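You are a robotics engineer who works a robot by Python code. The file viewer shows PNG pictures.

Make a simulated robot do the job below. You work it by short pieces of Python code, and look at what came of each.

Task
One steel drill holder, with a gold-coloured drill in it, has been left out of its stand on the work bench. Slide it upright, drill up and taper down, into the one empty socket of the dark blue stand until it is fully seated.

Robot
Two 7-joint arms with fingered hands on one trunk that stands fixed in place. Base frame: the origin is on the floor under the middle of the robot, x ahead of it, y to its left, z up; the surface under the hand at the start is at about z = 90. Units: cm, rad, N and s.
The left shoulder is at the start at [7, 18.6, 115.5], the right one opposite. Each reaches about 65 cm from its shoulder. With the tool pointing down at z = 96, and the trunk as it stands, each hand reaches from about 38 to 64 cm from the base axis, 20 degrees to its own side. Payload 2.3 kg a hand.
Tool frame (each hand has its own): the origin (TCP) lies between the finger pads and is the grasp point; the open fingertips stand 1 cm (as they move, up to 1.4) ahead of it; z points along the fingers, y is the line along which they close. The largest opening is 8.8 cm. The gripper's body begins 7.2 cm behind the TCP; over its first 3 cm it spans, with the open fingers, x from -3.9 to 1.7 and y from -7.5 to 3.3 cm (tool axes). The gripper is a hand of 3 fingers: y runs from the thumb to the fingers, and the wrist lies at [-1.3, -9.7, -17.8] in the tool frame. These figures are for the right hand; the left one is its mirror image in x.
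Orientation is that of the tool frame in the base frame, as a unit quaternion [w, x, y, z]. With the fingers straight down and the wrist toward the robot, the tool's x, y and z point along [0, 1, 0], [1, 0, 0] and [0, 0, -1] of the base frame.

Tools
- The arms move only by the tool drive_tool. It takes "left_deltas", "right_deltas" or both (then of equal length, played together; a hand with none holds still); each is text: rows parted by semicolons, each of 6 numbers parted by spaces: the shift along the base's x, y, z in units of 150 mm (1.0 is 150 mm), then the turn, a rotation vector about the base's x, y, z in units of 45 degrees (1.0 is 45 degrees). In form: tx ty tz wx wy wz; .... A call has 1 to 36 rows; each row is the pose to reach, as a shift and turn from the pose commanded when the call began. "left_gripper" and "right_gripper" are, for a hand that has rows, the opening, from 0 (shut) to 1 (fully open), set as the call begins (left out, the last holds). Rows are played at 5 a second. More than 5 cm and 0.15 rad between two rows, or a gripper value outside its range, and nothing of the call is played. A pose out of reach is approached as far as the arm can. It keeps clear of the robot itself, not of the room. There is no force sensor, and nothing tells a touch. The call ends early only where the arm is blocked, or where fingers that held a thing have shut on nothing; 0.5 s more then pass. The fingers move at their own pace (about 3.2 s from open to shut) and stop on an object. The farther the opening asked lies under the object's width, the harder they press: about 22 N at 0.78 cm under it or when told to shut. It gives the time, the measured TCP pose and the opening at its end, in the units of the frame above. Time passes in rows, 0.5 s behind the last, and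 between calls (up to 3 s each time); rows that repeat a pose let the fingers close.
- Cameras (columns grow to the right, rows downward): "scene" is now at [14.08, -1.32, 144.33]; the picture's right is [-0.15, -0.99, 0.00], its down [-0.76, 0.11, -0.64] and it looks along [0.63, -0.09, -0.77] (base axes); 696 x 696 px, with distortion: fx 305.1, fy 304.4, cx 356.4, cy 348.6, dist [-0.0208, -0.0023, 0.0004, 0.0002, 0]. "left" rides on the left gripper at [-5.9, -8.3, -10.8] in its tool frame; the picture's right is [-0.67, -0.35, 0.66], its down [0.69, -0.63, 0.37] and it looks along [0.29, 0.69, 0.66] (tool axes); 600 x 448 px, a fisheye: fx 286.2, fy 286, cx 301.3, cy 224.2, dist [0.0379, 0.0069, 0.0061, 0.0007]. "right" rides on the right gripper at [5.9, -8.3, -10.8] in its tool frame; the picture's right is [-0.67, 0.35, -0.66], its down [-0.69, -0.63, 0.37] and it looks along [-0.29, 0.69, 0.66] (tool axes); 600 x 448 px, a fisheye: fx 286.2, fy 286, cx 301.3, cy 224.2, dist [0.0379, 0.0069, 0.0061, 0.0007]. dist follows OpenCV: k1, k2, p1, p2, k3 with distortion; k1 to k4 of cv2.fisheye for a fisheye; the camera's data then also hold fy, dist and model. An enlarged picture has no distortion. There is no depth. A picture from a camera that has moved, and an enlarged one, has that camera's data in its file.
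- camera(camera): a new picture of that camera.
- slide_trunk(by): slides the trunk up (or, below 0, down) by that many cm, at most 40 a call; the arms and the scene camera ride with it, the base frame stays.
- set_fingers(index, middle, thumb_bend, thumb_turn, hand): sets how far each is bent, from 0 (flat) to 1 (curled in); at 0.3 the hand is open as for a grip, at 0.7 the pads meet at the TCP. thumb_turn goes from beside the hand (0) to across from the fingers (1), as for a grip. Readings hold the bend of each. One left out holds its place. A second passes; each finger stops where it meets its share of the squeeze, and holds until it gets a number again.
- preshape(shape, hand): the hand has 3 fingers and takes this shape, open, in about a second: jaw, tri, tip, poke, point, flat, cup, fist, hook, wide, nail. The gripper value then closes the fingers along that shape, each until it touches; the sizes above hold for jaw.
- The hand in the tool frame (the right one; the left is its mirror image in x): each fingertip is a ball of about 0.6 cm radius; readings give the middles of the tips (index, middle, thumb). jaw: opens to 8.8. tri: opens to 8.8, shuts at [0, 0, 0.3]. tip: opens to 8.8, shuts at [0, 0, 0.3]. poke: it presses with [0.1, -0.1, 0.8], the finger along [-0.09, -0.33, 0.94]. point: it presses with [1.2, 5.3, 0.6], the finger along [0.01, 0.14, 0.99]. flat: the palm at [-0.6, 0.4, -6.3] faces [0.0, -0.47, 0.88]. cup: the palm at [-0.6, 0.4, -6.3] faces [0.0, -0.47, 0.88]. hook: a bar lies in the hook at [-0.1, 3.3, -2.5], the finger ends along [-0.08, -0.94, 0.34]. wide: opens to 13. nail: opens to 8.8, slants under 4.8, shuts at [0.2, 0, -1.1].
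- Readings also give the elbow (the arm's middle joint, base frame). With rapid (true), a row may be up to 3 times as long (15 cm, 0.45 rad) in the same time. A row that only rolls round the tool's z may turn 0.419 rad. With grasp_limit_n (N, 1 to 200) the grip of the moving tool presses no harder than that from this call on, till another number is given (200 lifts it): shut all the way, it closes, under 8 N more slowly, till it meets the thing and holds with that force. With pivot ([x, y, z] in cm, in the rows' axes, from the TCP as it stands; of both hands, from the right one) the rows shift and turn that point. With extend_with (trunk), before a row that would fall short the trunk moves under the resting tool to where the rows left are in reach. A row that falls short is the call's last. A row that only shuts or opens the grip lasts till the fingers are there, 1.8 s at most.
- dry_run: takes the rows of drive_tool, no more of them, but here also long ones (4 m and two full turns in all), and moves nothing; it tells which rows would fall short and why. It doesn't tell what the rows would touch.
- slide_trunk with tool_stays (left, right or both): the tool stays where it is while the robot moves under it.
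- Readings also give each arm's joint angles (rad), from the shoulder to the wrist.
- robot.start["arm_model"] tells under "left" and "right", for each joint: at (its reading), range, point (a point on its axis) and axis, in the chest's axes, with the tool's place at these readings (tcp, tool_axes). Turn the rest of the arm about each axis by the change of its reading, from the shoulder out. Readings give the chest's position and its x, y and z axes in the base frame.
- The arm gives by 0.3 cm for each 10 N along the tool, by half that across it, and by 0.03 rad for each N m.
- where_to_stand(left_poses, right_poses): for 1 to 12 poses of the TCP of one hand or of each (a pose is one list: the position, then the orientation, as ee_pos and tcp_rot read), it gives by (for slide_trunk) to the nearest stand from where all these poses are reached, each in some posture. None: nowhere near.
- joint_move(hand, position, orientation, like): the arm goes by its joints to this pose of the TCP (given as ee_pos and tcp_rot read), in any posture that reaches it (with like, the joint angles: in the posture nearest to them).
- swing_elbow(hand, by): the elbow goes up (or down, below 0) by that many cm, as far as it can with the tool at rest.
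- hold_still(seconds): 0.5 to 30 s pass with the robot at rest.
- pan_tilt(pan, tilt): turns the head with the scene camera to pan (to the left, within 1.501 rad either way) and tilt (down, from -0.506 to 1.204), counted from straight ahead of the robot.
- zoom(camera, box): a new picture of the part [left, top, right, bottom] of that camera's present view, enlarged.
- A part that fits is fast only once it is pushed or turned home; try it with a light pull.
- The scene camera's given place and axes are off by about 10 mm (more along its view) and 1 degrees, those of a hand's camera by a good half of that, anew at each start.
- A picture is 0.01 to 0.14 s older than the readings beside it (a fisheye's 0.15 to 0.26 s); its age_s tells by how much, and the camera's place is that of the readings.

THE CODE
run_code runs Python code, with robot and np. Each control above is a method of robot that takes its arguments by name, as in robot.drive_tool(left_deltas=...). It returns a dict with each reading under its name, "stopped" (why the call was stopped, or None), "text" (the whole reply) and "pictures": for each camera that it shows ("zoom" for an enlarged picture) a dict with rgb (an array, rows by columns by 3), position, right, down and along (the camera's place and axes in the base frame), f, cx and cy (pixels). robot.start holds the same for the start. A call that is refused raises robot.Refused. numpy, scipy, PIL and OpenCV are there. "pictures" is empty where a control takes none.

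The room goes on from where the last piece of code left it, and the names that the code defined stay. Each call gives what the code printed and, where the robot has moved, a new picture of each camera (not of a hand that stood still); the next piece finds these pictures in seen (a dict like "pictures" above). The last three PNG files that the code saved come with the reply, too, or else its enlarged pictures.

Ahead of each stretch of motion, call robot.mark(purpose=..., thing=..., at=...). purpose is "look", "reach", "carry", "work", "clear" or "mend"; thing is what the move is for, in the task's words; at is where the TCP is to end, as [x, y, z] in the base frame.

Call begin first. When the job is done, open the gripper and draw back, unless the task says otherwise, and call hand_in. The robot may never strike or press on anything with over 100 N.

Request:
begin()

```text
The code runs in /workdir/runs/start0.
clock: 0.0
left_ee_pos: [35.29, 13.8, 119.22]
left_tcp_rot: [0.0, 0.707, 0.707, -0.001]
left_width: 8.8
left_shape: jaw
left_bend: [0.3, 0.3, 0.3, 0.97]
left_fingertips: [[-0.52, 4.93, 0.25], [0.89, 5.02, 0.24], [-0.02, -4.94, 0.13]]
left_joint angles: [2.787, 0.752, 1.134, 1.962, 1.939, 1.4, -2.054]
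left_elbow: [14.01, 32.51, 132.2]
right_ee_pos: [38.19, -19.21, 123.19]
right_tcp_rot: [-0.001, 0.707, 0.707, 0.0]
right_width: 8.74
right_shape: jaw
right_bend: [0.3, 0.3, 0.3, 0.97]
right_fingertips: [[0.49, 4.93, 0.21], [-0.82, 5.04, 0.27], [0.03, -5.02, 0.12]]
right_joint angles: [2.805, 0.78, 1.063, 1.656, 1.97, 1.473, -2.391]
right_elbow: [13.78, -33.32, 131.94]
trunk travel left (down, up): [-71.3, 12.7]
chest position: [0.45, -0.07, 115.64]
chest axes: [[1.0, 0.0, -0.0034], [0.0, 1.0, 0.0003], [0.0034, -0.0003, 1.0]]
head pan, tilt: [-0.147, 0.873]
at 0 s; pictures: scene, right, left
```

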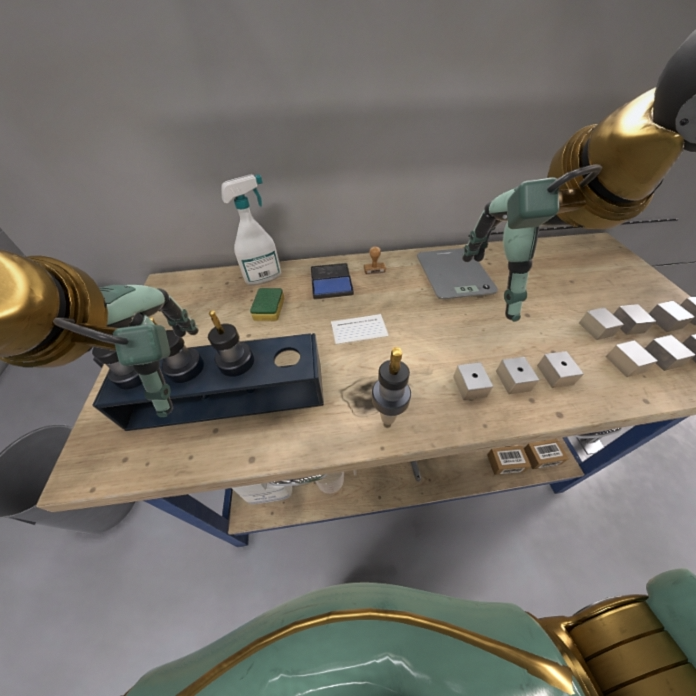

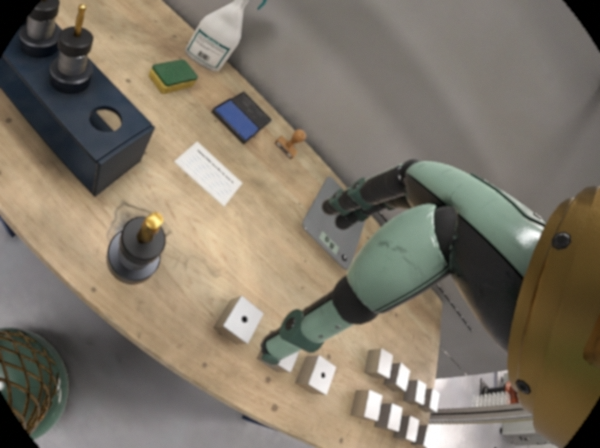

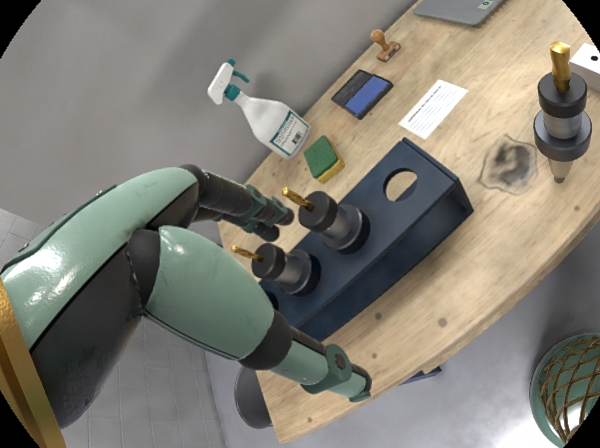

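```python
from PIL import Image
import cv2, json
print(robot.start.keys())
for k,p in robot.start['pictures'].items():
    print(k,{a:b for a,b in p.items() if a!='rgb'})
print(robot.start['arm_model'])
Z={}
def zoom(cam,box,name):
    r=robot.zoom(camera=cam,box=box)
    p=r['pictures']['zoom']
    Z[name]=p
    Image.fromarray(p['rgb']).save(name+'.png')
    print(name,p['rgb'].shape,{a:b for a,b in p.items() if a!='rgb'})
    return p
zoom('scene',[335,330,451,446],'s_holder')
zoom('scene',[215,300,335,420],'s_stand')
zoom('left',[450,35,600,190],'l_holder')
```

```text
dict_keys(['stopped', 'text', 'clock', 'left_ee_pos', 'left_tcp_rot', 'left_width', 'left_shape', 'left_bend', 'left_fingertips', 'left_joint angles', 'left_elbow', 'right_ee_pos', 'right_tcp_rot', 'right_width', 'right_shape', 'right_bend', 'right_fingertips', 'right_joint angles', 'right_elbow', 'trunk travel left (down, up)', 'chest position', 'chest axes', 'head pan, tilt', 'pictures', 'arm_model'])
scene {'position': array([ 14.08,  -1.32, 144.33]), 'right': array([-1.469e-01, -9.892e-01,  2.000e-04]), 'down': array([-0.7598,  0.1127, -0.6403]), 'along': array([ 0.6333, -0.0942, -0.7681]), 'f': 305.1, 'cx': 356.4, 'cy': 348.6, 'fy': 304.4, 'dist': array([-0.0208, -0.0023,  0.0004,  0.0002,  0.    ]), 'model': 'radial', 'age_s': 0.024}
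right {'position': array([ 29.94, -13.33, 134.04]), 'right': array([ 0.3493, -0.6714,  0.6536]), 'down': array([-0.631 , -0.6842, -0.3658]), 'along': array([ 0.6928, -0.2846, -0.6626]), 'f': 286.2, 'cx': 301.3, 'cy': 224.2, 'fy': 286.0, 'dist': array([0.0379, 0.0069, 0.0061, 0.0007]), 'model': 'fisheye', 'age_s': 0.197}
left {'position': array([ 26.88,   8.  , 130.07]), 'right': array([-0.3489, -0.6696, -0.6557]), 'down': array([-0.6294,  0.6857, -0.3654]), 'along': array([ 0.6943,  0.2852, -0.6608]), 'f': 286.2, 'cx': 301.3, 'cy': 224.2, 'fy': 286.0, 'dist': array([0.0379, 0.0069, 0.0061, 0.0007]), 'model': 'fisheye', 'age_s': 0.195}
{'left': {'at': [2.78799, 0.75171, 1.13429, 1.96175, 1.93941, 1.39906, -2.05408], 'range': [[-1.15192, 2.96706], [-0.40143, 2.56563], [-2.56563, 2.56563], [0.03491, 2.51327], [-2.86234, 2.86234], [-2.00713, 2.00713], [-3.00197, 3.00197]], 'point': [[6.61, 13.26, -0.01], [6.61, 18.63, -0.01], [8.33, 23.32, 4.7], [13.74, 32.73, 16.69], [17.98, 27.71, 19.49], [24.7, 15.19, 21.53], [28.03, 15.18, 17.16]], 'axis': [[0.0, -1.0, 0.0003], [-0.9393, 0.0001, 0.3431], [-0.2507, -0.6831, -0.686], [0.7522, 0.3087, -0.5822], [-0.4679, 0.8723, -0.142], [0.7039, 0.465, 0.5369], [-0.6065, 0.0001, 0.7951]], 'slides': [False, False, False, False, False, False, False], 'tcp': [34.49, 13.91, 3.81], 'tool_axes': [[-0.0002, 1.0, -0.0003], [1.0, 0.0002, 0.0059], [0.0059, -0.0003, -1.0]]}, 'right': {'at': [2.80527, 0.78069, 1.06256, 1.65579, 1.97048, 1.47219, -2.39197], 'range': [[-1.15192, 2.96706], [-0.40143, 2.56563], [-2.56563, 2.56563], [0.03491, 2.51327], [-2.86234, 2.86234], [-2.00713, 2.00713], [-3.00197, 3.00197]], 'point': [[6.61, -13.19, 0.0], [6.61, -18.56, 0.0], [8.2, -23.39, 4.61], [13.44, -33.22, 16.34], [18.42, -30.13, 20.42], [27.59, -20.39, 25.64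], [30.92, -20.39, 21.26]], 'axis': [[0.0, -1.0, 0.0003], [0.9451, -0.0001, -0.3267], [0.2321, -0.7035, 0.6717], [-0.7137, 0.3459, 0.609], [0.6387, 0.6782, 0.3633], [-0.5425, 0.7318, -0.4125], [0.6059, 0.0007, -0.7956]], 'slides': [False, False, False, False, False, False, False], 'tcp': [37.37, -19.11, 7.9], 'tool_axes': [[-0.0005, 1.0, 0.0005], [1.0, 0.0005, 0.0051], [0.0051, 0.0005, -1.0]]}}
s_holder (696, 696, 3) {'position': array([ 14.08,  -1.32, 144.33]), 'right': array([-1.469e-01, -9.892e-01,  2.000e-04]), 'down': array([-0.7598,  0.1127, -0.6403]), 'along': array([ 0.6333, -0.0942, -0.7681]), 'f': 1820.3, 'cx': 128.6, 'cy': 111.2, 'age_s': 0.024}
s_stand (696, 696, 3) {'position': array([ 14.08,  -1.32, 144.33]), 'right': array([-1.469e-01, -9.892e-01,  2.000e-04]), 'down': array([-0.7598,  0.1127, -0.6403]), 'along': array([ 0.6333, -0.0942, -0.7681]), 'f': 1754.6, 'cx': 818.3, 'cy': 282.0, 'age_s': 0.024}
l_holder (600, 600, 3) {'position': array([ 26.88,   8.  , 130.07]), 'right': array([-0.3489, -0.6696, -0.6557]), 'down': array([-0.6294,  0.6857, -0.3654]), 'along': array([ 0.6943,  0.2852, -0.6608]), 'f': 297.9, 'cx': -39.1, 'cy': 638.7, 'age_s': 0.195}
at 0 s; pictures: s_holder.png, s_stand.png, l_holder.png
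```

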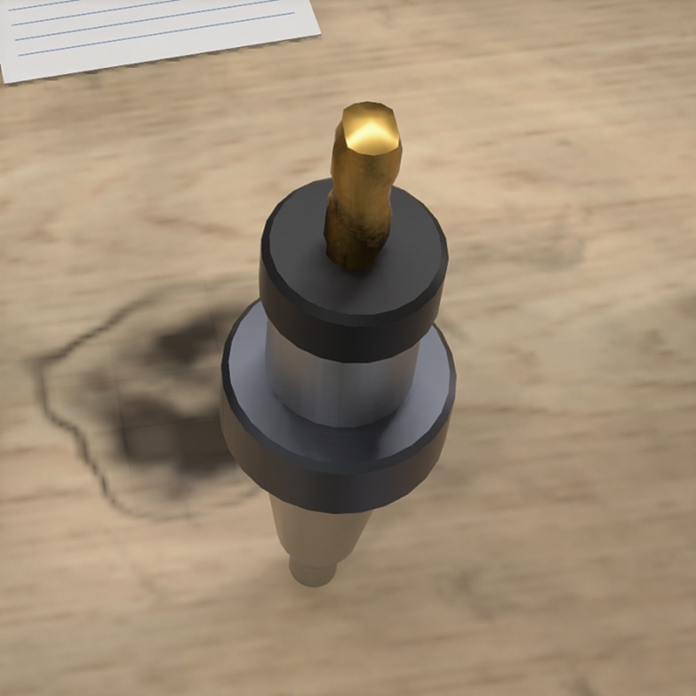

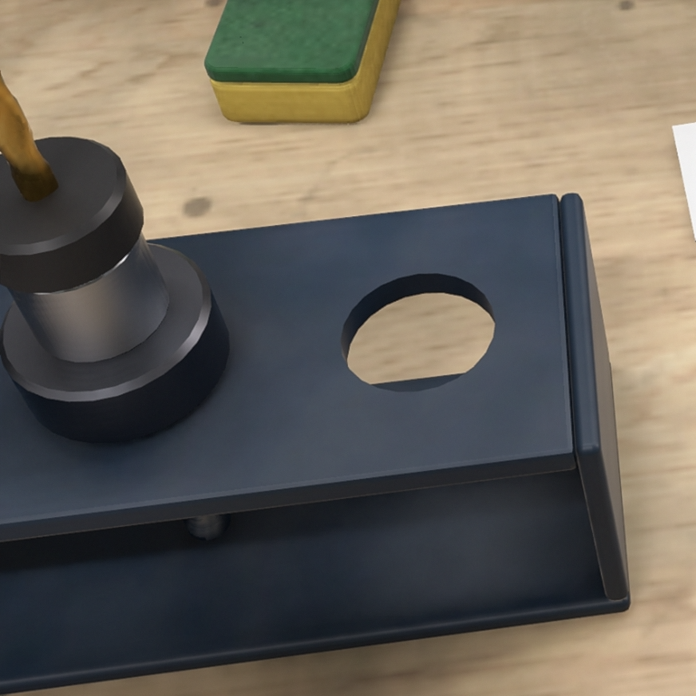

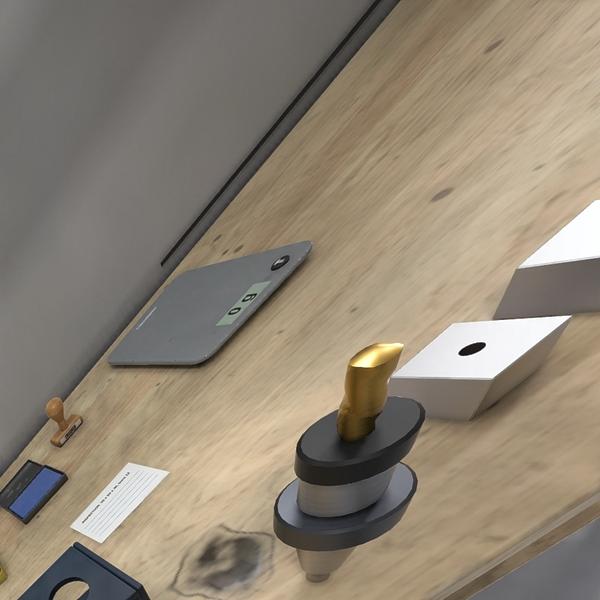

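```python
zoom('right',[90,195,190,295],'r_holder')
zoom('right',[50,75,170,195],'r_stand')
zoom('left',[360,130,480,250],'l_stand')
```

```text
r_holder (600, 600, 3) {'position': array([ 29.94, -13.33, 134.04]), 'right': array([ 0.3493, -0.6714,  0.6536]), 'down': array([-0.631 , -0.6842, -0.3658]), 'along': array([ 0.6928, -0.2846, -0.6626]), 'f': 1219.8, 'cx': 1097.4, 'cy': 190.6, 'age_s': 0.197}
r_stand (600, 600, 3) {'position': array([ 29.94, -13.33, 134.04]), 'right': array([ 0.3493, -0.6714,  0.6536]), 'down': array([-0.631 , -0.6842, -0.3658]), 'along': array([ 0.6928, -0.2846, -0.6626]), 'f': 773.6, 'cx': 979.6, 'cy': 633.2, 'age_s': 0.197}
l_stand (600, 600, 3) {'position': array([ 26.88,   8.  , 130.07]), 'right': array([-0.3489, -0.6696, -0.6557]), 'down': array([-0.6294,  0.6857, -0.3654]), 'along': array([ 0.6943,  0.2852, -0.6608]), 'f': 1143.9, 'cx': -238.4, 'cy': 462.3, 'age_s': 0.195}
at 0 s; pictures: r_holder.png, r_stand.png, l_stand.png
```

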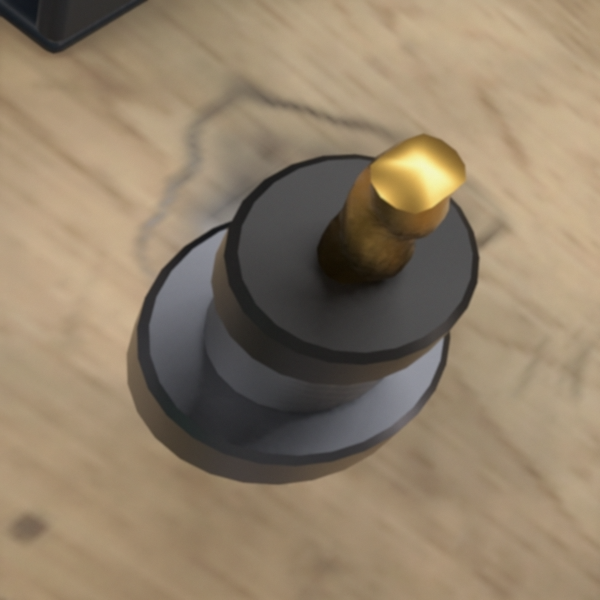

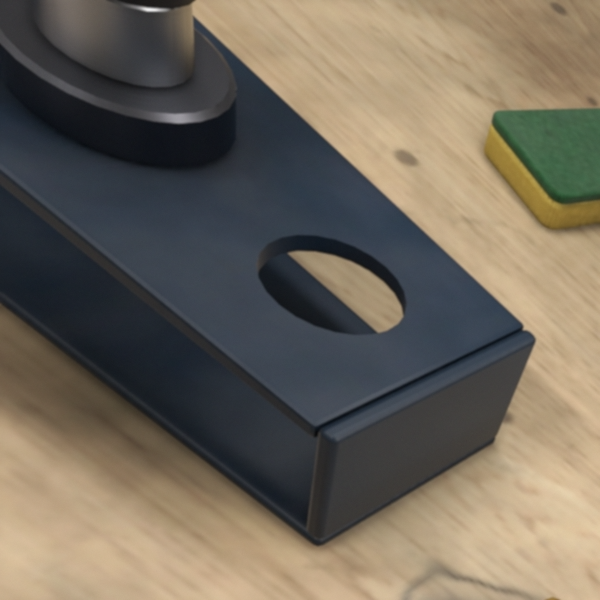

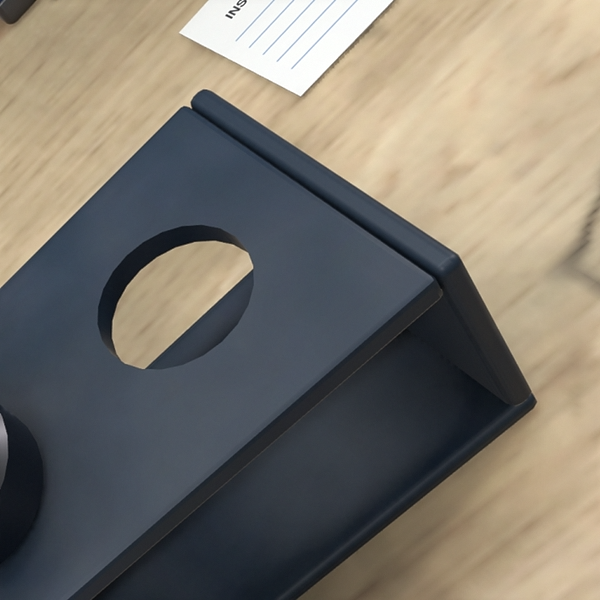

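```python
def ray(p,u,v):
    if 'dist' in p and p.get('model') in('fisheye','radial'):
        K=np.array([[p['f'],0,p['cx']],[0,p['fy'],p['cy']],[0,0,1]])
        pt=np.array([[[u,v]]],float)
        if p['model']=='fisheye': x,y=cv2.fisheye.undistortPoints(pt,K,np.array(p['dist'],float))[0,0]
        else: x,y=cv2.undistortPoints(pt,K,np.array(p['dist'],float))[0,0]
    else:
        x=(u-p['cx'])/p['f']; y=(v-p['cy'])/p['f']
    d=x*np.array(p['right'])+y*np.array(p['down'])+np.array(p['along'])
    return np.array(p['position'],float),d/np.linalg.norm(d)
def tri(obs):
    A=np.zeros((3,3));b=np.zeros(3);rs=[]
    for p,u,v in obs:
        o,d=ray(p,u,v);M=np.eye(3)-np.outer(d,d);A+=M;b+=M@o;rs.append((o,M))
    X=np.linalg.solve(A,b)
    return X.round(2),[round(float(np.linalg.norm(M@(X-o))),2) for o,M in rs]
def onz(p,u,v,z):
    o,d=ray(p,u,v);return (o+d*(z-o[2])/d[2]).round(2)
S0=robot.start['pictures']
print('drill tip',tri([(Z['s_holder'],371,127),(Z['r_holder'],418,172),(Z['l_holder'],377,355)]))
print('nut top',tri([(Z['s_holder'],354,248),(Z['r_holder'],355,255),(Z['l_holder'],360,430)]))
print('flange top',tri([(Z['s_holder'],339,372),(Z['r_holder'],296,335),(Z['l_holder'],347,497)]))
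print('stud bottom',tri([(Z['s_holder'],313,568),(Z['l_holder'],317,575)]))
print('hole',tri([(Z['s_stand'],418,332),(Z['r_stand'],332,285),(Z['l_stand'],176,297)]))
print('top plate near corner',tri([(Z['s_stand'],574,452),(Z['r_stand'],317,428),(Z['l_stand'],438,283)]))
print('top plate far corner',tri([(Z['s_stand'],557,195),(Z['r_stand'],522,327),(Z['l_stand'],185,107)]))
print('base near corner',tri([(Z['s_stand'],629,608),(Z['r_stand'],318,545),(Z['l_stand'],536,404)]))
zoom('scene',[325,305,395,350],'s_card')
zoom('right',[170,135,250,210],'r_card')
zoom('left',[392,72,474,146],'l_card')
```

```text
drill tip (array([ 39.7 , -11.13, 112.04]), [0.43, 1.06, 0.9])
nut top (array([ 39.65, -11.14, 107.46]), [0.47, 1.19, 0.96])
flange top (array([ 39.56, -11.19, 101.69]), [0.4, 1.37, 1.15])
stud bottom (array([ 38.59, -10.84,  91.14]), [0.02, 0.02])
hole (array([52.13,  6.24, 98.52]), [0.49, 0.89, 0.64])
top plate near corner (array([46.47,  1.35, 98.49]), [0.45, 1.07, 0.86])
top plate far corner (array([57.43,  1.33, 98.91]), [0.54, 0.85, 0.5])
base near corner (array([46.51,  0.55, 88.59]), [0.51, 1.29, 0.91])
s_card (696, 696, 3) {'position': array([ 14.08,  -1.32, 144.33]), 'right': array([-1.469e-01, -9.892e-01,  2.000e-04]), 'down': array([-0.7598,  0.1127, -0.6403]), 'along': array([ 0.6333, -0.0942, -0.7681]), 'f': 3030.7, 'cx': 311.7, 'cy': 558.5, 'age_s': 0.024}
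r_card (600, 600, 3) {'position': array([ 29.94, -13.33, 134.04]), 'right': array([ 0.3493, -0.6714,  0.6536]), 'down': array([-0.631 , -0.6842, -0.3658]), 'along': array([ 0.6928, -0.2846, -0.6626]), 'f': 1852.4, 'cx': 935.0, 'cy': 663.9, 'age_s': 0.197}
l_card (600, 600, 3) {'position': array([ 26.88,   8.  , 130.07]), 'right': array([-0.3489, -0.6696, -0.6557]), 'down': array([-0.6294,  0.6857, -0.3654]), 'along': array([ 0.6943,  0.2852, -0.6608]), 'f': 1455.0, 'cx': -486.4, 'cy': 988.6, 'age_s': 0.195}
at 0 s; pictures: s_card.png, r_card.png, l_card.png
```

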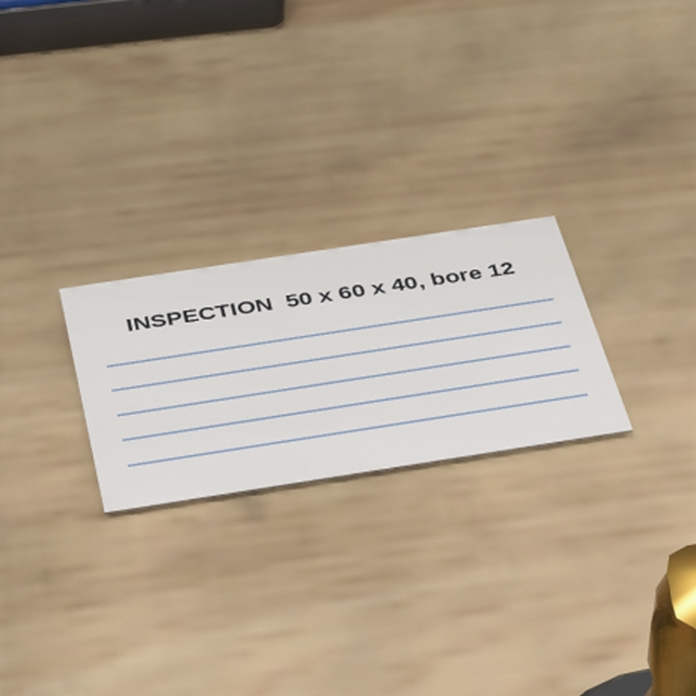

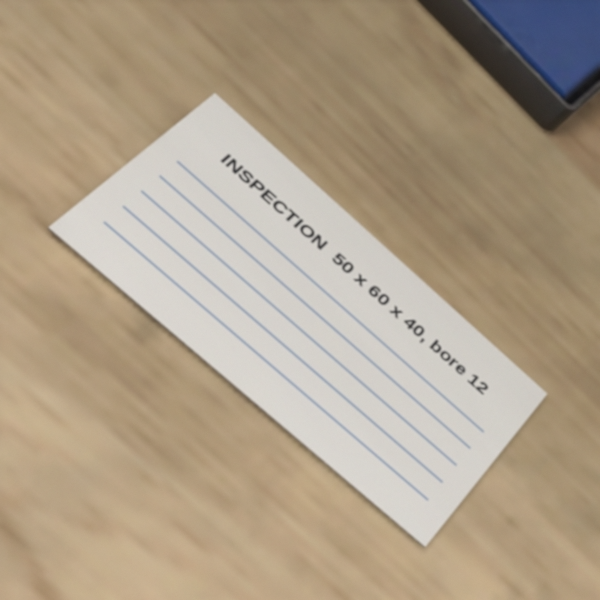

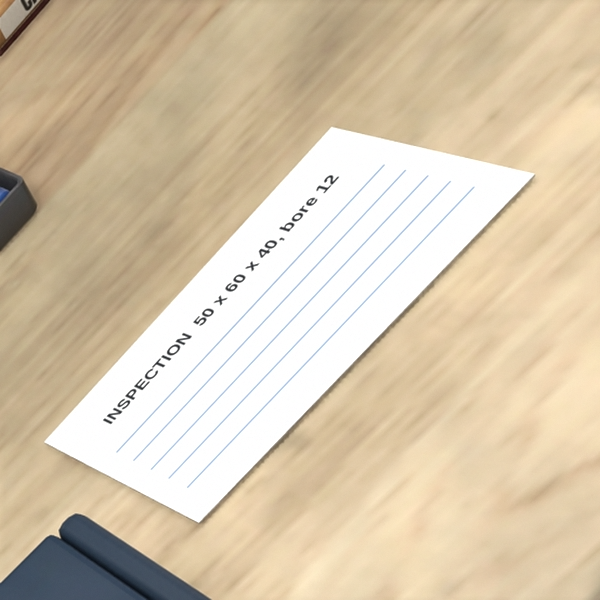

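```python
from scipy.spatial.transform import Rotation as Rot
def Rq(q): return Rot.from_quat([q[1],q[2],q[3],q[0]]).as_matrix()
def proj(p,X):
    X=np.atleast_2d(np.array(X,float))-np.array(p['position'])
    c=np.stack([X@np.array(p['right']),X@np.array(p['down']),X@np.array(p['along'])],1)
    if p.get('model')=='fisheye':
        r=np.hypot(c[:,0],c[:,1]);th=np.arctan2(r,c[:,2]);k=p['dist']
        td=th*(1+k[0]*th**2+k[1]*th**4+k[2]*th**6+k[3]*th**8)
        return np.stack([p['cx']+p['f']*td*c[:,0]/r,p['cy']+p['fy']*td*c[:,1]/r],1)
    x=c[:,0]/c[:,2];y=c[:,1]/c[:,2]
    if p.get('model')=='radial':
        k=p['dist'];r2=x*x+y*y;g=1+k[0]*r2+k[1]*r2**2+k[4]*r2**3
        x,y=x*g+2*k[2]*x*y+k[3]*(r2+2*x*x),y*g+k[2]*(r2+2*y*y)+2*k[3]*x*y
        return np.stack([p['cx']+p['f']*x,p['cy']+p['fy']*y],1)
    return np.stack([p['cx']+p['f']*x,p['cy']+p['f']*y],1)
def tips(st,h): return np.array(st[h+'_ee_pos'])+np.array(st[h+'_fingertips'])@Rq(st[h+'_tcp_rot']).T
def drawtips(p,st,h,name):
    im=p['rgb'].copy()
    T=tips(st,h)
    for X in T:
        d=X-p['position'];d/=np.linalg.norm(d);a=np.cross(d,[0,0,1.]);a/=np.linalg.norm(a);b=np.cross(d,a)
        t=np.linspace(0,2*np.pi,40)
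        uv=proj(p,X+0.6*(np.outer(np.cos(t),a)+np.outer(np.sin(t),b)))
        cv2.polylines(im,[uv.round().astype(np.int32)],True,(255,0,0),1)
    print(name,proj(p,T).round(1))
    Image.fromarray(im).save(name+'.png')
st=robot.start
drawtips(zoom('scene',[440,215,556,331],'s_rf'),st,'right','s_rf')
drawtips(zoom('scene',[120,305,236,421],'s_lf'),st,'left','s_lf')
drawtips(zoom('right',[220,180,420,380],'r_rf'),st,'right','r_rf')
```

```text
s_rf (696, 696, 3) {'position': array([ 14.08,  -1.32, 144.33]), 'right': array([-1.469e-01, -9.892e-01,  2.000e-04]), 'down': array([-0.7598,  0.1127, -0.6403]), 'along': array([ 0.6333, -0.0942, -0.7681]), 'f': 1788.2, 'cx': -490.7, 'cy': 798.1, 'age_s': 0.024}
s_rf [[144.5 290.1]
 [202.7 284.1]
 [392.1 625.3]]
s_lf (696, 696, 3) {'position': array([ 14.08,  -1.32, 144.33]), 'right': array([-1.469e-01, -9.892e-01,  2.000e-04]), 'down': array([-0.7598,  0.1127, -0.6403]), 'along': array([ 0.6333, -0.0942, -0.7681]), 'f': 1780.1, 'cx': 1400.9, 'cy': 262.7, 'age_s': 0.024}
s_lf [[461.8 161.4]
 [387.1 165.5]
 [309.3 608.9]]
r_rf (600, 600, 3) {'position': array([ 29.94, -13.33, 134.04]), 'right': array([ 0.3493, -0.6714,  0.6536]), 'down': array([-0.631 , -0.6842, -0.3658]), 'along': array([ 0.6928, -0.2846, -0.6626]), 'f': 748.6, 'cx': 239.2, 'cy': 124.4, 'age_s': 0.197}
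r_rf [[280.4 100.2]
 [314.8 135.3]
 [ 97.8 524.9]]
at 0 s; pictures: s_rf.png, s_lf.png, r_rf.png
```

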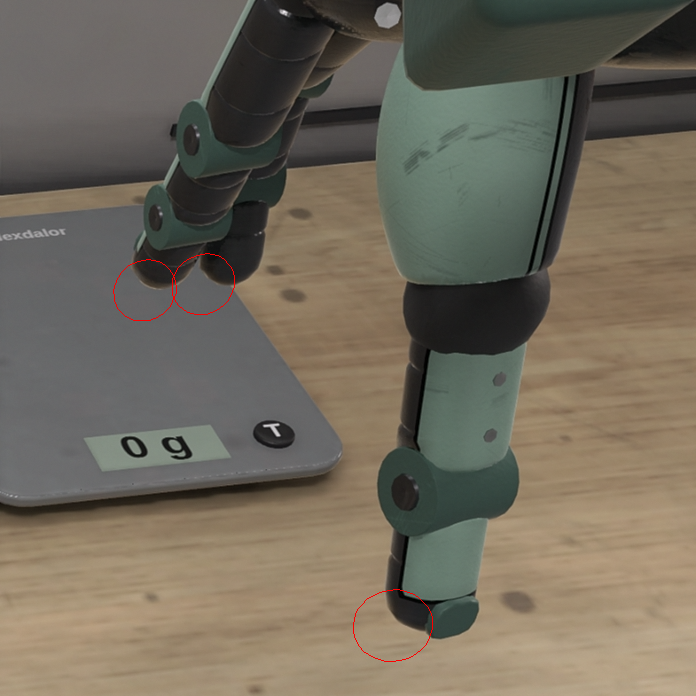

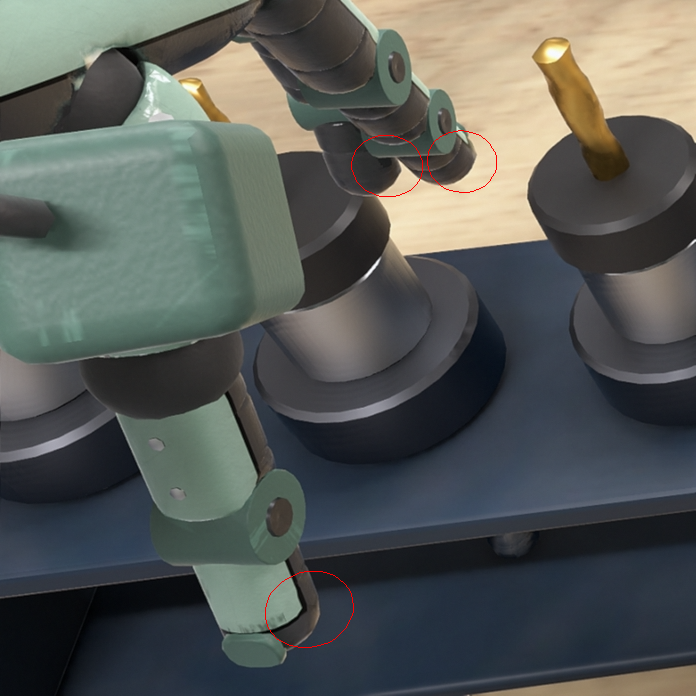

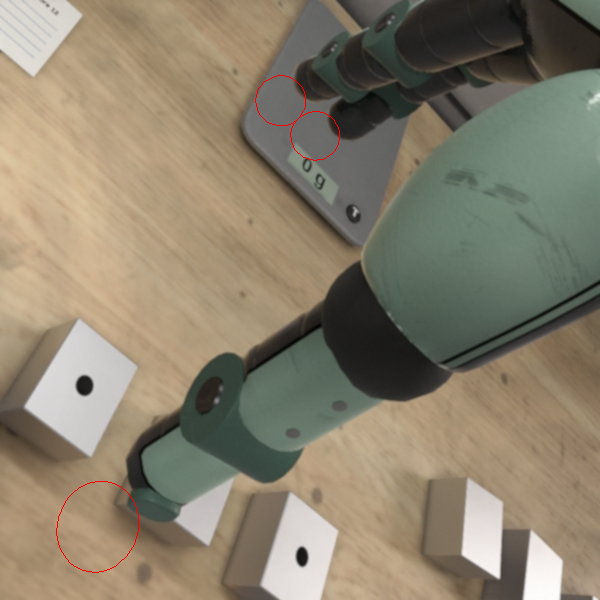

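```python
drawtips(zoom('left',[210,190,420,410],'l_lf'),st,'left','l_lf')
import time
def qzoom(cam,box):
    return robot.zoom(camera=cam,box=[int(b) for b in box])['pictures']['zoom']
# ortho mosaics of the bench
res=0.05
xs=np.arange(88,28,-res); ys=np.arange(35,-60,-res)
def ortho(p,z=90,xs=xs,ys=ys):
    YY,XX=np.meshgrid(ys,xs)
    P=np.stack([XX.ravel(),YY.ravel(),np.full(XX.size,z)],1)
    uv=proj(p,P).astype(np.float32)
    ok=((P-p['position'])@p['along']>0)
    uv[~ok]=-100
    u=uv[:,0].reshape(XX.shape);v=uv[:,1].reshape(XX.shape)
    h,w=p['rgb'].shape[:2]
    m=(u>1)&(u<w-2)&(v>1)&(v<h-2)
    return cv2.remap(p['rgb'],u,v,cv2.INTER_LINEAR),m
t=time.time()
tiles={}
tiles['scene']=[qzoom('scene',[u,v,u+150,v+150]) for u in range(130,560,135) for v in (225,350)]
tiles['right']=[qzoom('right',[u,v,u+130,v+130]) for u in range(40,330,95) for v in range(20,320,95)]
tiles['left']=[qzoom('left',[u,v,u+130,v+130]) for u in range(270,480,95) for v in range(0,320,100)]
print(time.time()-t)
MO={}
for c in tiles:
    im,m=ortho(S0[c])
    for p in sorted(tiles[c],key=lambda p:p['f']):
        o,m=ortho(p); im[m]=o[m]
    MO[c]=im
Image.fromarray(np.vstack([cv2.resize(MO[c],None,fx=.5,fy=.5,interpolation=cv2.INTER_AREA) for c in MO])).save('mos.png')
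print(time.time()-t)
```

```text
l_lf (600, 600, 3) {'position': array([ 26.88,   8.  , 130.07]), 'right': array([-0.3489, -0.6696, -0.6557]), 'down': array([-0.6294,  0.6857, -0.3654]), 'along': array([ 0.6943,  0.2852, -0.6608]), 'f': 655.8, 'cx': 258.5, 'cy': 82.8, 'age_s': 0.195}
l_lf [[225.6  56.8]
 [191.8  89.5]
 [381.1 418.5]]
40.70465111732483
46.03027701377869
at 0 s; pictures: l_lf.png, mos.png
```

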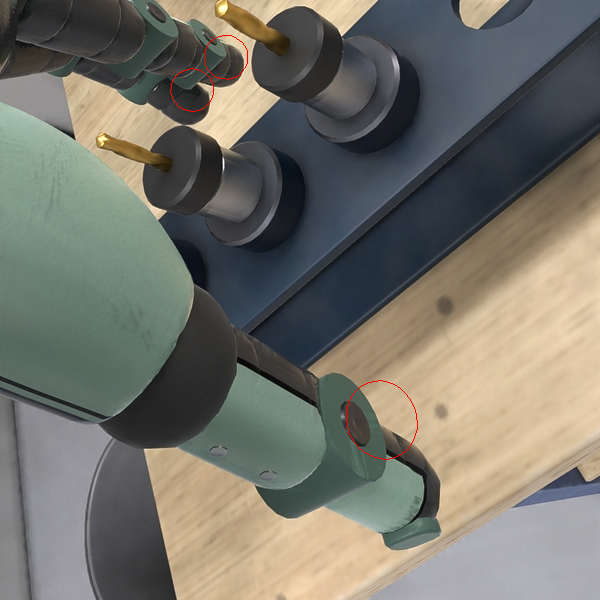

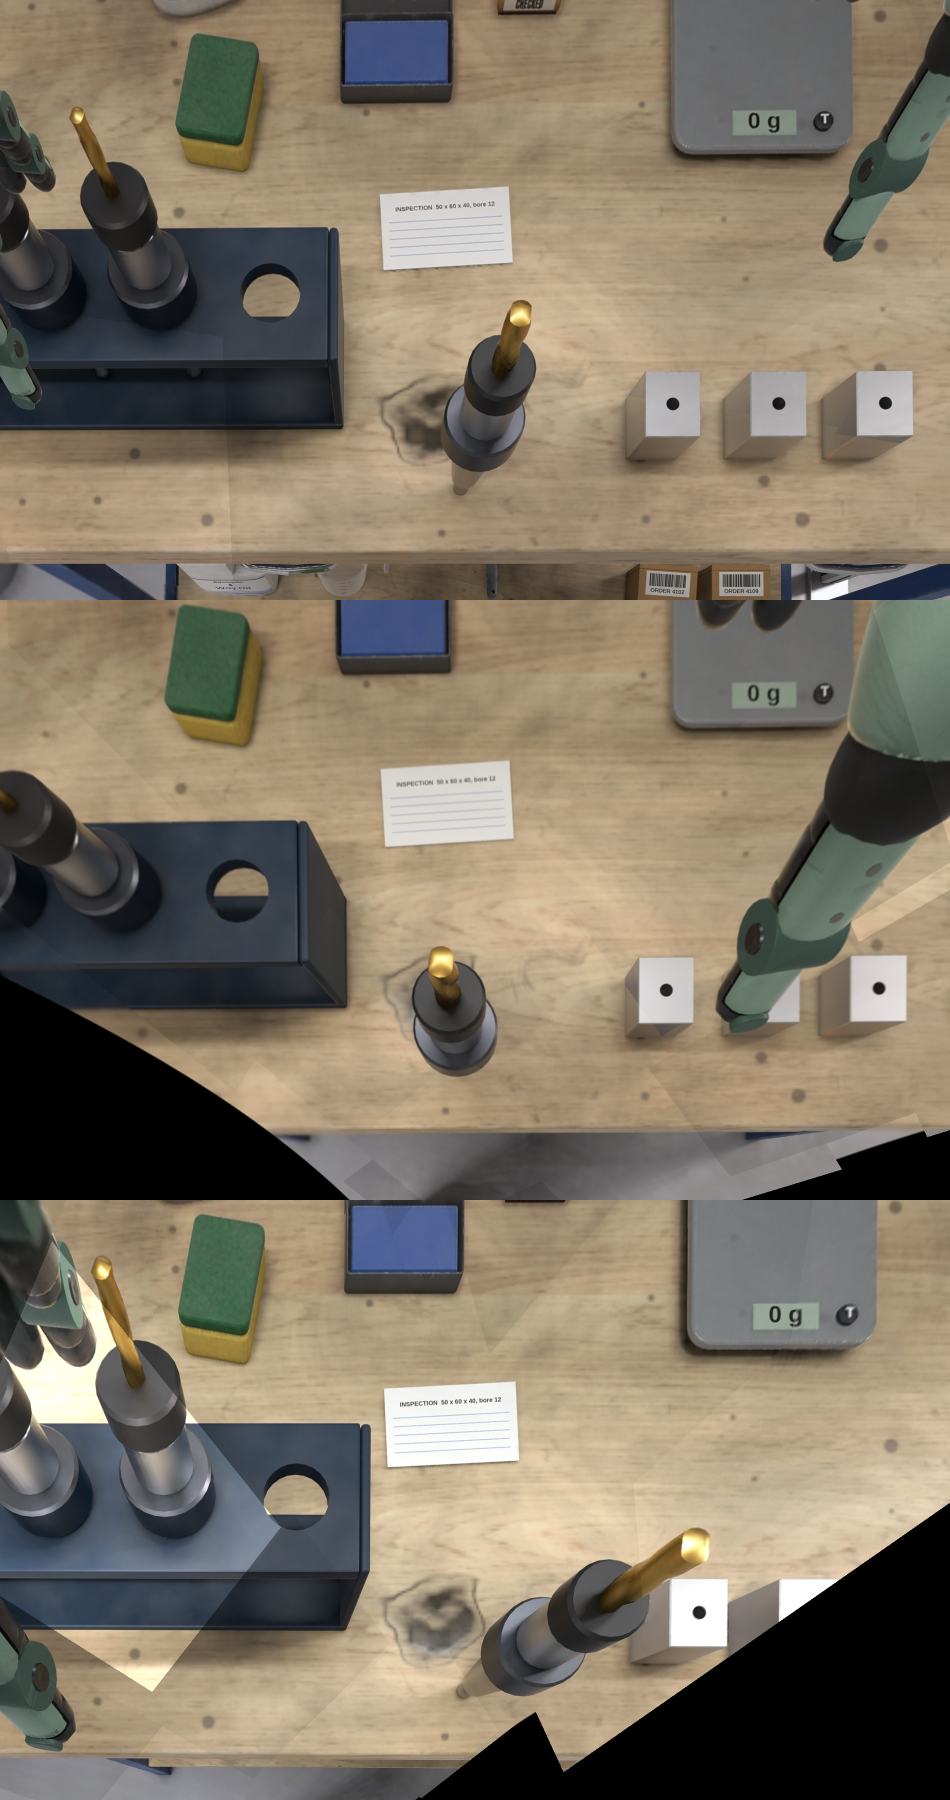

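```python
from scipy.optimize import least_squares
def hp(im):
    g=cv2.cvtColor(im,cv2.COLOR_RGB2GRAY).astype(np.float32)+5
    return cv2.GaussianBlur(g,(0,0),2)/cv2.GaussianBlur(g,(0,0),12)-1
H={c:hp(MO[c]) for c in MO}
def wood(im):
    h=cv2.cvtColor(im,cv2.COLOR_RGB2HSV)
    return (h[...,0]>8)&(h[...,0]<24)&(h[...,1]>30)&(h[...,1]<120)&(h[...,2]>70)
W={c:wood(MO[c]) for c in MO}
def match(A,B,i,j,r=36,s=70):
    if min(i,j)-r-s<0 or i+r+s>=A.shape[0] or j+r+s>=A.shape[1]: return None
    R=cv2.matchTemplate(B[i-r-s:i+r+s+1,j-r-s:j+r+s+1],A[i-r:i+r+1,j-r:j+r+1],cv2.TM_CCOEFF_NORMED)
    _,mx,_,(a,b)=cv2.minMaxLoc(R)
    if mx<0.72 or min(a,b)<1 or max(a,b)>=2*s: return None
    da=.5*(R[b,a-1]-R[b,a+1])/(R[b,a-1]-2*mx+R[b,a+1]);db=.5*(R[b-1,a]-R[b+1,a])/(R[b-1,a]-2*mx+R[b+1,a])
    return i+b+db-s,j+a+da-s,mx
def camR(p):
    M=np.stack([p['right'],p['down'],p['along']],1);u,s,vt=np.linalg.svd(M);return u@vt
def bearing(p,X):
    d=camR(p).T@(np.array(X)-p['position']);return d/np.linalg.norm(d)
def bear_px(p,u,v):
    o,d=ray(p,u,v);return camR(p).T@d
plane_obs=[]
for i in range(110,len(xs)-100,60):
  for j in range(110,len(ys)-100,60):
    if W['scene'][i-40:i+40,j-40:j+40].mean()<0.99: continue
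    x,y=xs[i],ys[j]
    if 38<x<54 and -16<y<0: continue
    ob={'scene':bearing(S0['scene'],[x,y,90])}
    for c in('right','left'):
        m=match(H['scene'],H[c],i,j)
        if m: ob[c]=bearing(S0[c],[88-m[0]*res,35-m[1]*res,90])
    if len(ob)>1: plane_obs.append(((x,y),ob))
print(len(plane_obs),sum('right' in o for _,o in plane_obs),sum('left' in o for _,o in plane_obs))
free={'tip':[('s_holder',371,127),('r_holder',418,172),('l_holder',377,355)],
 'c1':[('s_stand',574,452),('r_stand',317,428),('l_stand',438,283)],
 'c2':[('s_stand',557,195),('r_stand',522,327),('l_stand',185,107)],
 'k1':[('s_card',60,289),('r_card',215,93),('l_card',44,441)],
 'k2':[('s_card',555,216),('r_card',547,394),('l_card',332,127)],
 'k3':[('s_card',632,430),('r_card',426,546),('l_card',535,174)],
 'k4':[('s_card',105,512),('r_card',49,228),('l_card',200,522)]}
fing={'tpin':[(405,492),(209,395),(280,517),(356,424)],
 'sc1':[(500,379),(339,406),(156,444),(219,451)],
 'sc2':[(490,435),(293,433),(178,493),(268,475)],
 'ip1':[(155,215),(334,49),(446,121),(211,36)],
 'ip2':[(191,138),(386,22),(397,67),(156,12)],
 'index':[(163,259),(320,77),(445,155),(223,62)],
 'middle':[(233,254),(354,115),(362,163),(186,101)],
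 'thumb':[(430,592),(168,472),(268,607),(400,490)]}
cn={'s':'scene','r':'right','l':'left'};cams=['scene','right','left']
def unpack(x):
    return {c:(S0[c]['position']+camR(S0[c])@x[6*k:6*k+3],camR(S0[c])@Rot.from_rotvec(x[6*k+3:6*k+6]).as_matrix()) for k,c in enumerate(cams)}
def tri2(rays):
    A=np.zeros((3,3));b=np.zeros(3)
    for o,d in rays: M=np.eye(3)-np.outer(d,d);A+=M;b+=M@o
    X=np.linalg.solve(A,b)
    return X,np.concatenate([np.cross(d,X-o) for o,d in rays])
def resid(x,show=False):
    C=unpack(x);r=[]
    r+=list(x[0:3]/[.7,.7,1.2])+list(x[3:6]/.012)
    for k in(1,2): r+=list(x[6*k:6*k+3]/[.45,.45,.7])+list(x[6*k+3:6*k+6]/.007)
    zt=x[18];r.append((zt-90)/.5)
    pe=[]
    for _,ob in plane_obs:
        P=[]
        for c,b in ob.items():
            o,R=C[c];d=R@b;P.append((o+d*(zt-o[2])/d[2])[:2])
        P=np.array(P);pe+=list((P-P.mean(0)).ravel())
    pe=np.array(pe)/.04;r+=list(pe/np.sqrt(1+(pe/2)**2)**.7)
    if show: print('plane med',np.median(abs(pe))*.04,'zt',zt)
    for n,ob in free.items():
        X,e=tri2([(C[cn[z[0]]][0],C[cn[z[0]]][1]@bear_px(Z[z],u,v)) for z,u,v in ob]);r+=list(e/.06)
        if show: print(n,X.round(2),abs(e).max().round(3))
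    for n,ob in fing.items():
        rays=[]
        for z,(u,v) in zip(['s_rf','r_rf','s_lf','l_lf'],ob):
            h='right' if z[2]=='r' else 'left';o,R=C[cn[z[0]]];d=R@bear_px(Z[z],u,v)
            Rt=Rq(st[h+'_tcp_rot']);o=Rt.T@(o-st[h+'_ee_pos']);d=Rt.T@d
            if h=='left': o=o*[-1,1,1];d=d*[-1,1,1]
            rays.append((o,d))
        X,e=tri2(rays);r+=list(e/.08)
        kn={'index':[.5,4.93,.23],'middle':[-.86,5.03,.26],'thumb':[0.02,-4.98,.12]}
        if n in kn: r+=list((X-kn[n])/.15)
        if show: print(n,X.round(2),abs(e).max().round(3))
    return np.array(r)
x0=np.zeros(19);x0[18]=90
sol=least_squares(resid,x0,x_scale=[1,1,1,.02,.02,.02]*3+[1])
print(sol.x[:18].reshape(3,6).round(4));resid(sol.x,True)
print(np.sqrt(np.diag(np.linalg.inv(sol.jac.T@sol.jac))).round(3))
```

```text
199 176 149
[[ 3.1740e-01  6.2160e-01  1.8966e+00  1.5100e-02 -1.3700e-02  6.7000e-03]
 [-1.0307e+00  1.4970e-01 -6.8870e-01 -7.8000e-03 -1.2400e-02  6.0000e-03]
 [ 3.4620e-01 -5.9580e-01  1.5403e+00 -6.5000e-03 -4.3000e-03  1.1000e-03]]
plane med 0.00908157418852129 zt 91.00982591094905
tip [ 39.6  -10.26 111.79] 0.055
c1 [ 45.3    1.71 100.26] 0.096
c2 [ 55.74   1.72 100.36] 0.039
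k1 [67.96 -2.52 91.21] 0.013
k2 [ 68.63 -14.84  91.15] 0.013
k3 [ 61.28 -15.21  91.14] 0.033
k4 [60.59 -2.9  91.19] 0.023
tpin [ 1.25 -4.4  -1.6 ] 0.042
sc1 [ 0.57 -4.38 -3.56] 0.041
sc2 [ 0.52 -4.65 -2.77] 0.043
ip1 [ 1.56  4.45 -0.99] 0.037
ip2 [ 1.71  3.75 -2.92] 0.023
index [0.92 4.91 0.24] 0.063
middle [-0.58  5.04  0.35] 0.057
thumb [ 0.51 -4.97 -0.04] 0.121
[0.065 0.092 0.161 0.001 0.002 0.001 0.083 0.074 0.112 0.001 0.001 0.001
 0.084 0.08  0.104 0.001 0.001 0.001 0.216]
at 0 s; pictures: none, as the robot has not moved
```

```python
C=unpack(sol.x);zt=sol.x[18]
good=[]
for xy,ob in plane_obs:
    P={}
    for c,b in ob.items():
        o,R=C[c];d=R@b;P[c]=(o+d*(zt-o[2])/d[2])[:2]
    ob2={c:b for c,b in ob.items() if np.linalg.norm(P[c]-P['scene'])<0.12}
    if len(ob2)>1: good.append((xy,ob2))
print(len(good))
plane_all=plane_obs;plane_obs=good
sol=least_squares(resid,sol.x,x_scale=[1,1,1,.02,.02,.02]*3+[1])
np.set_printoptions(suppress=True,linewidth=150)
print(sol.x[:18].reshape(3,6).round(4));resid(sol.x,True);print(sol.cost)
print(np.sqrt(np.diag(np.linalg.inv(sol.jac.T@sol.jac))).round(3))
```

```text
182
[[ 0.3313  0.6392  1.267   0.0136 -0.013   0.0081]
 [-0.7546  0.307  -0.7857 -0.0092 -0.013   0.007 ]
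 [ 0.0836 -0.4068  1.5233 -0.0068 -0.0027  0.003 ]]
plane med 0.00693015507120176 zt 90.01937978695553
tip [ 39.79 -10.47 111.39] 0.046
c1 [45.66  1.83 99.54] 0.09
c2 [56.37  1.82 99.64] 0.04
k1 [68.9  -2.54 90.23] 0.014
k2 [ 69.56 -15.2   90.17] 0.013
k3 [ 62.01 -15.57  90.17] 0.033
k4 [61.33 -2.93 90.22] 0.02
tpin [ 0.87 -4.4  -1.57] 0.025
sc1 [ 0.19 -4.4  -3.59] 0.022
sc2 [ 0.13 -4.66 -2.77] 0.027
ip1 [ 1.25  4.51 -1.03] 0.056
ip2 [ 1.39  3.8  -2.99] 0.035
index [0.61 4.96 0.21] 0.083
middle [-0.87  5.01  0.25] 0.063
thumb [ 0.1  -4.98  0.04] 0.084
68.85310573180294
[0.064 0.092 0.162 0.001 0.001 0.001 0.084 0.073 0.112 0.001 0.001 0.001 0.084 0.08  0.103 0.001 0.001 0.001 0.216]
at 0 s; pictures: none, as the robot has not moved
```

```python
CAL={c:sol.x[6*k:6*k+6].copy() for k,c in enumerate(cams)}
def cor(p,c):
    q=dict(p);R=camR(p);x=CAL[c]
    q['position']=np.array(p['position'])+R@x[:3];R=R@Rot.from_rotvec(x[3:]).as_matrix()
    q['right'],q['down'],q['along']=R.T
    return q
Zc={n:cor(p,cn[n[0]]) for n,p in Z.items()}
print('drill tip',tri([(Zc['s_holder'],371,127),(Zc['r_holder'],418,172),(Zc['l_holder'],377,355)]))
print('nut top',tri([(Zc['s_holder'],354,248),(Zc['r_holder'],355,255),(Zc['l_holder'],360,430)]))
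print('flange top',tri([(Zc['s_holder'],339,372),(Zc['r_holder'],296,335),(Zc['l_holder'],347,497)]))
print('stud bottom',onz(Zc['s_holder'],313,568,90),onz(Zc['l_holder'],317,575,90))
print('hole',tri([(Zc['s_stand'],418,332),(Zc['r_stand'],332,285),(Zc['l_stand'],176,297)]))
def fitcirc(obs,x0):
    def f(x):
        r=[]
        for p,pts in obs:
            for u,v in pts:
                o,d=ray(p,u,v);P=o+d*(x[2]-o[2])/d[2];r.append(np.hypot(*(P[:2]-x[:2]))-x[3])
        return r
    s=least_squares(f,x0);return s.x.round(3),np.abs(s.fun).max().round(3)
print('hole',fitcirc([(Zc['s_stand'],[(341,342),(425,273),(495,320),(412,391),(370,384),(465,373),(365,295),(475,287)]),
 (Zc['r_stand'],[(258,267),(303,235),(406,305),(365,334),(300,318),(370,258)]),
 (Zc['l_stand'],[(97,318),(190,225),(254,268),(148,369),(225,337),(128,255)])],[51,6,99.6,2.3]))
print('nut top',fitcirc([(Zc['s_holder'],[(269,240),(440,250),(350,314),(300,300),(410,300),(300,192)]),
 (Zc['r_holder'],[(238,252),(472,262),(350,351),(345,160),(275,326),(275,185)]),
 (Zc['l_holder'],[(302,446),(419,411),(335,461),(385,450),(325,418)])],[39.7,-10.5,107,2.1]))
print('flange top',fitcirc([(Zc['s_holder'],[(229,365),(449,378),(337,462),(270,440),(410,440)]),
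 (Zc['r_holder'],[(149,335),(290,455),(195,422),(400,417),(180,265)]),
 (Zc['l_holder'],[(279,513),(413,477),(320,534),(380,517)])],[39.7,-10.5,102,3]))
print('seated flange top',fitcirc([(Zc['s_stand'],[(7,345),(206,297),(85,389),(170,362),(185,258)]),
 (Zc['r_stand'],[(230,90),(170,117),(80,96),(20,55),(215,52)]),(Zc['l_lf'],[(392,75),(340,139),(305,110),(375,120),(365,38)])],[51,15,102,3]))
```

```text
drill tip (array([ 39.79, -10.47, 111.4 ]), [0.04, 0.02, 0.06])
nut top (array([ 39.64, -10.42, 107.05]), [0.03, 0.04, 0.06])
flange top (array([ 39.46, -10.4 , 101.6 ]), [0.11, 0.1, 0.21])
stud bottom [ 39.71 -10.47  90.  ] [ 39.85 -10.51  90.  ]
hole (array([50.83,  6.42, 99.91]), [0.03, 0.01, 0.03])
hole (array([51.03 ,  6.453, 99.772,  2.413]), np.float64(0.127))
nut top (array([ 39.808, -10.458, 106.924,   2.068]), np.float64(0.104))
flange top (array([ 39.857, -10.457, 101.357,   2.926]), np.float64(0.202))
seated flange top (array([ 51.177,  15.476, 102.047,   2.945]), np.float64(0.181))
at 0 s; pictures: none, as the robot has not moved
```

```python
def circ(c,r,ax=np.array([0,0,1.]),n=90):
    ax=np.array(ax,float);ax/=np.linalg.norm(ax);a=np.cross(ax,[0,1,0]);a/=np.linalg.norm(a);b=np.cross(ax,a)
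    t=np.linspace(0,2*np.pi,n);return np.array(c)+r*(np.outer(np.cos(t),a)+np.outer(np.sin(t),b))
def overlay(p,curves,name,s=1.5,gain=1.0):
    im=cv2.resize((255*(p['rgb']/255.)**(1/gain)).astype(np.uint8),None,fx=s,fy=s,interpolation=cv2.INTER_CUBIC)
    for c in curves:
        for u,v in (proj(p,c)+.5)*s-.5:
            if abs(u)<1e4 and abs(v)<1e4: cv2.circle(im,(int(round(u)),int(round(v))),1,(255,0,0),-1)
    Image.fromarray(im).save(name+'.png')
prof=[(0,.75),(2.4,1.25),(9.0,3.15),(11.2,3.15),(11.4,1.9),(14.9,2.25),(16.75,2.25),(21.3,.6)]
def holder(b,ax=np.array([0,0,1.])): return [circ(np.array(b)+h*np.array(ax),r,ax,int(20+r*20)) for h,r in prof]
HB=np.array([39.8,-10.46,90])
p=cor(qzoom('left',[528,66,598,190]),'left');Zc['l_h2']=p
overlay(Zc['s_holder'],holder(HB),'o1',gain=1.4);overlay(p,holder(HB),'o2',gain=1.4)
p=cor(qzoom('left',[275,170,375,270]),'left');Zc['l_nb']=p
overlay(p,holder([51.05,15.46,90.7]),'o3',gain=1.6)
```

```text
at 0 s; pictures: o1.png, o2.png, o3.png
```

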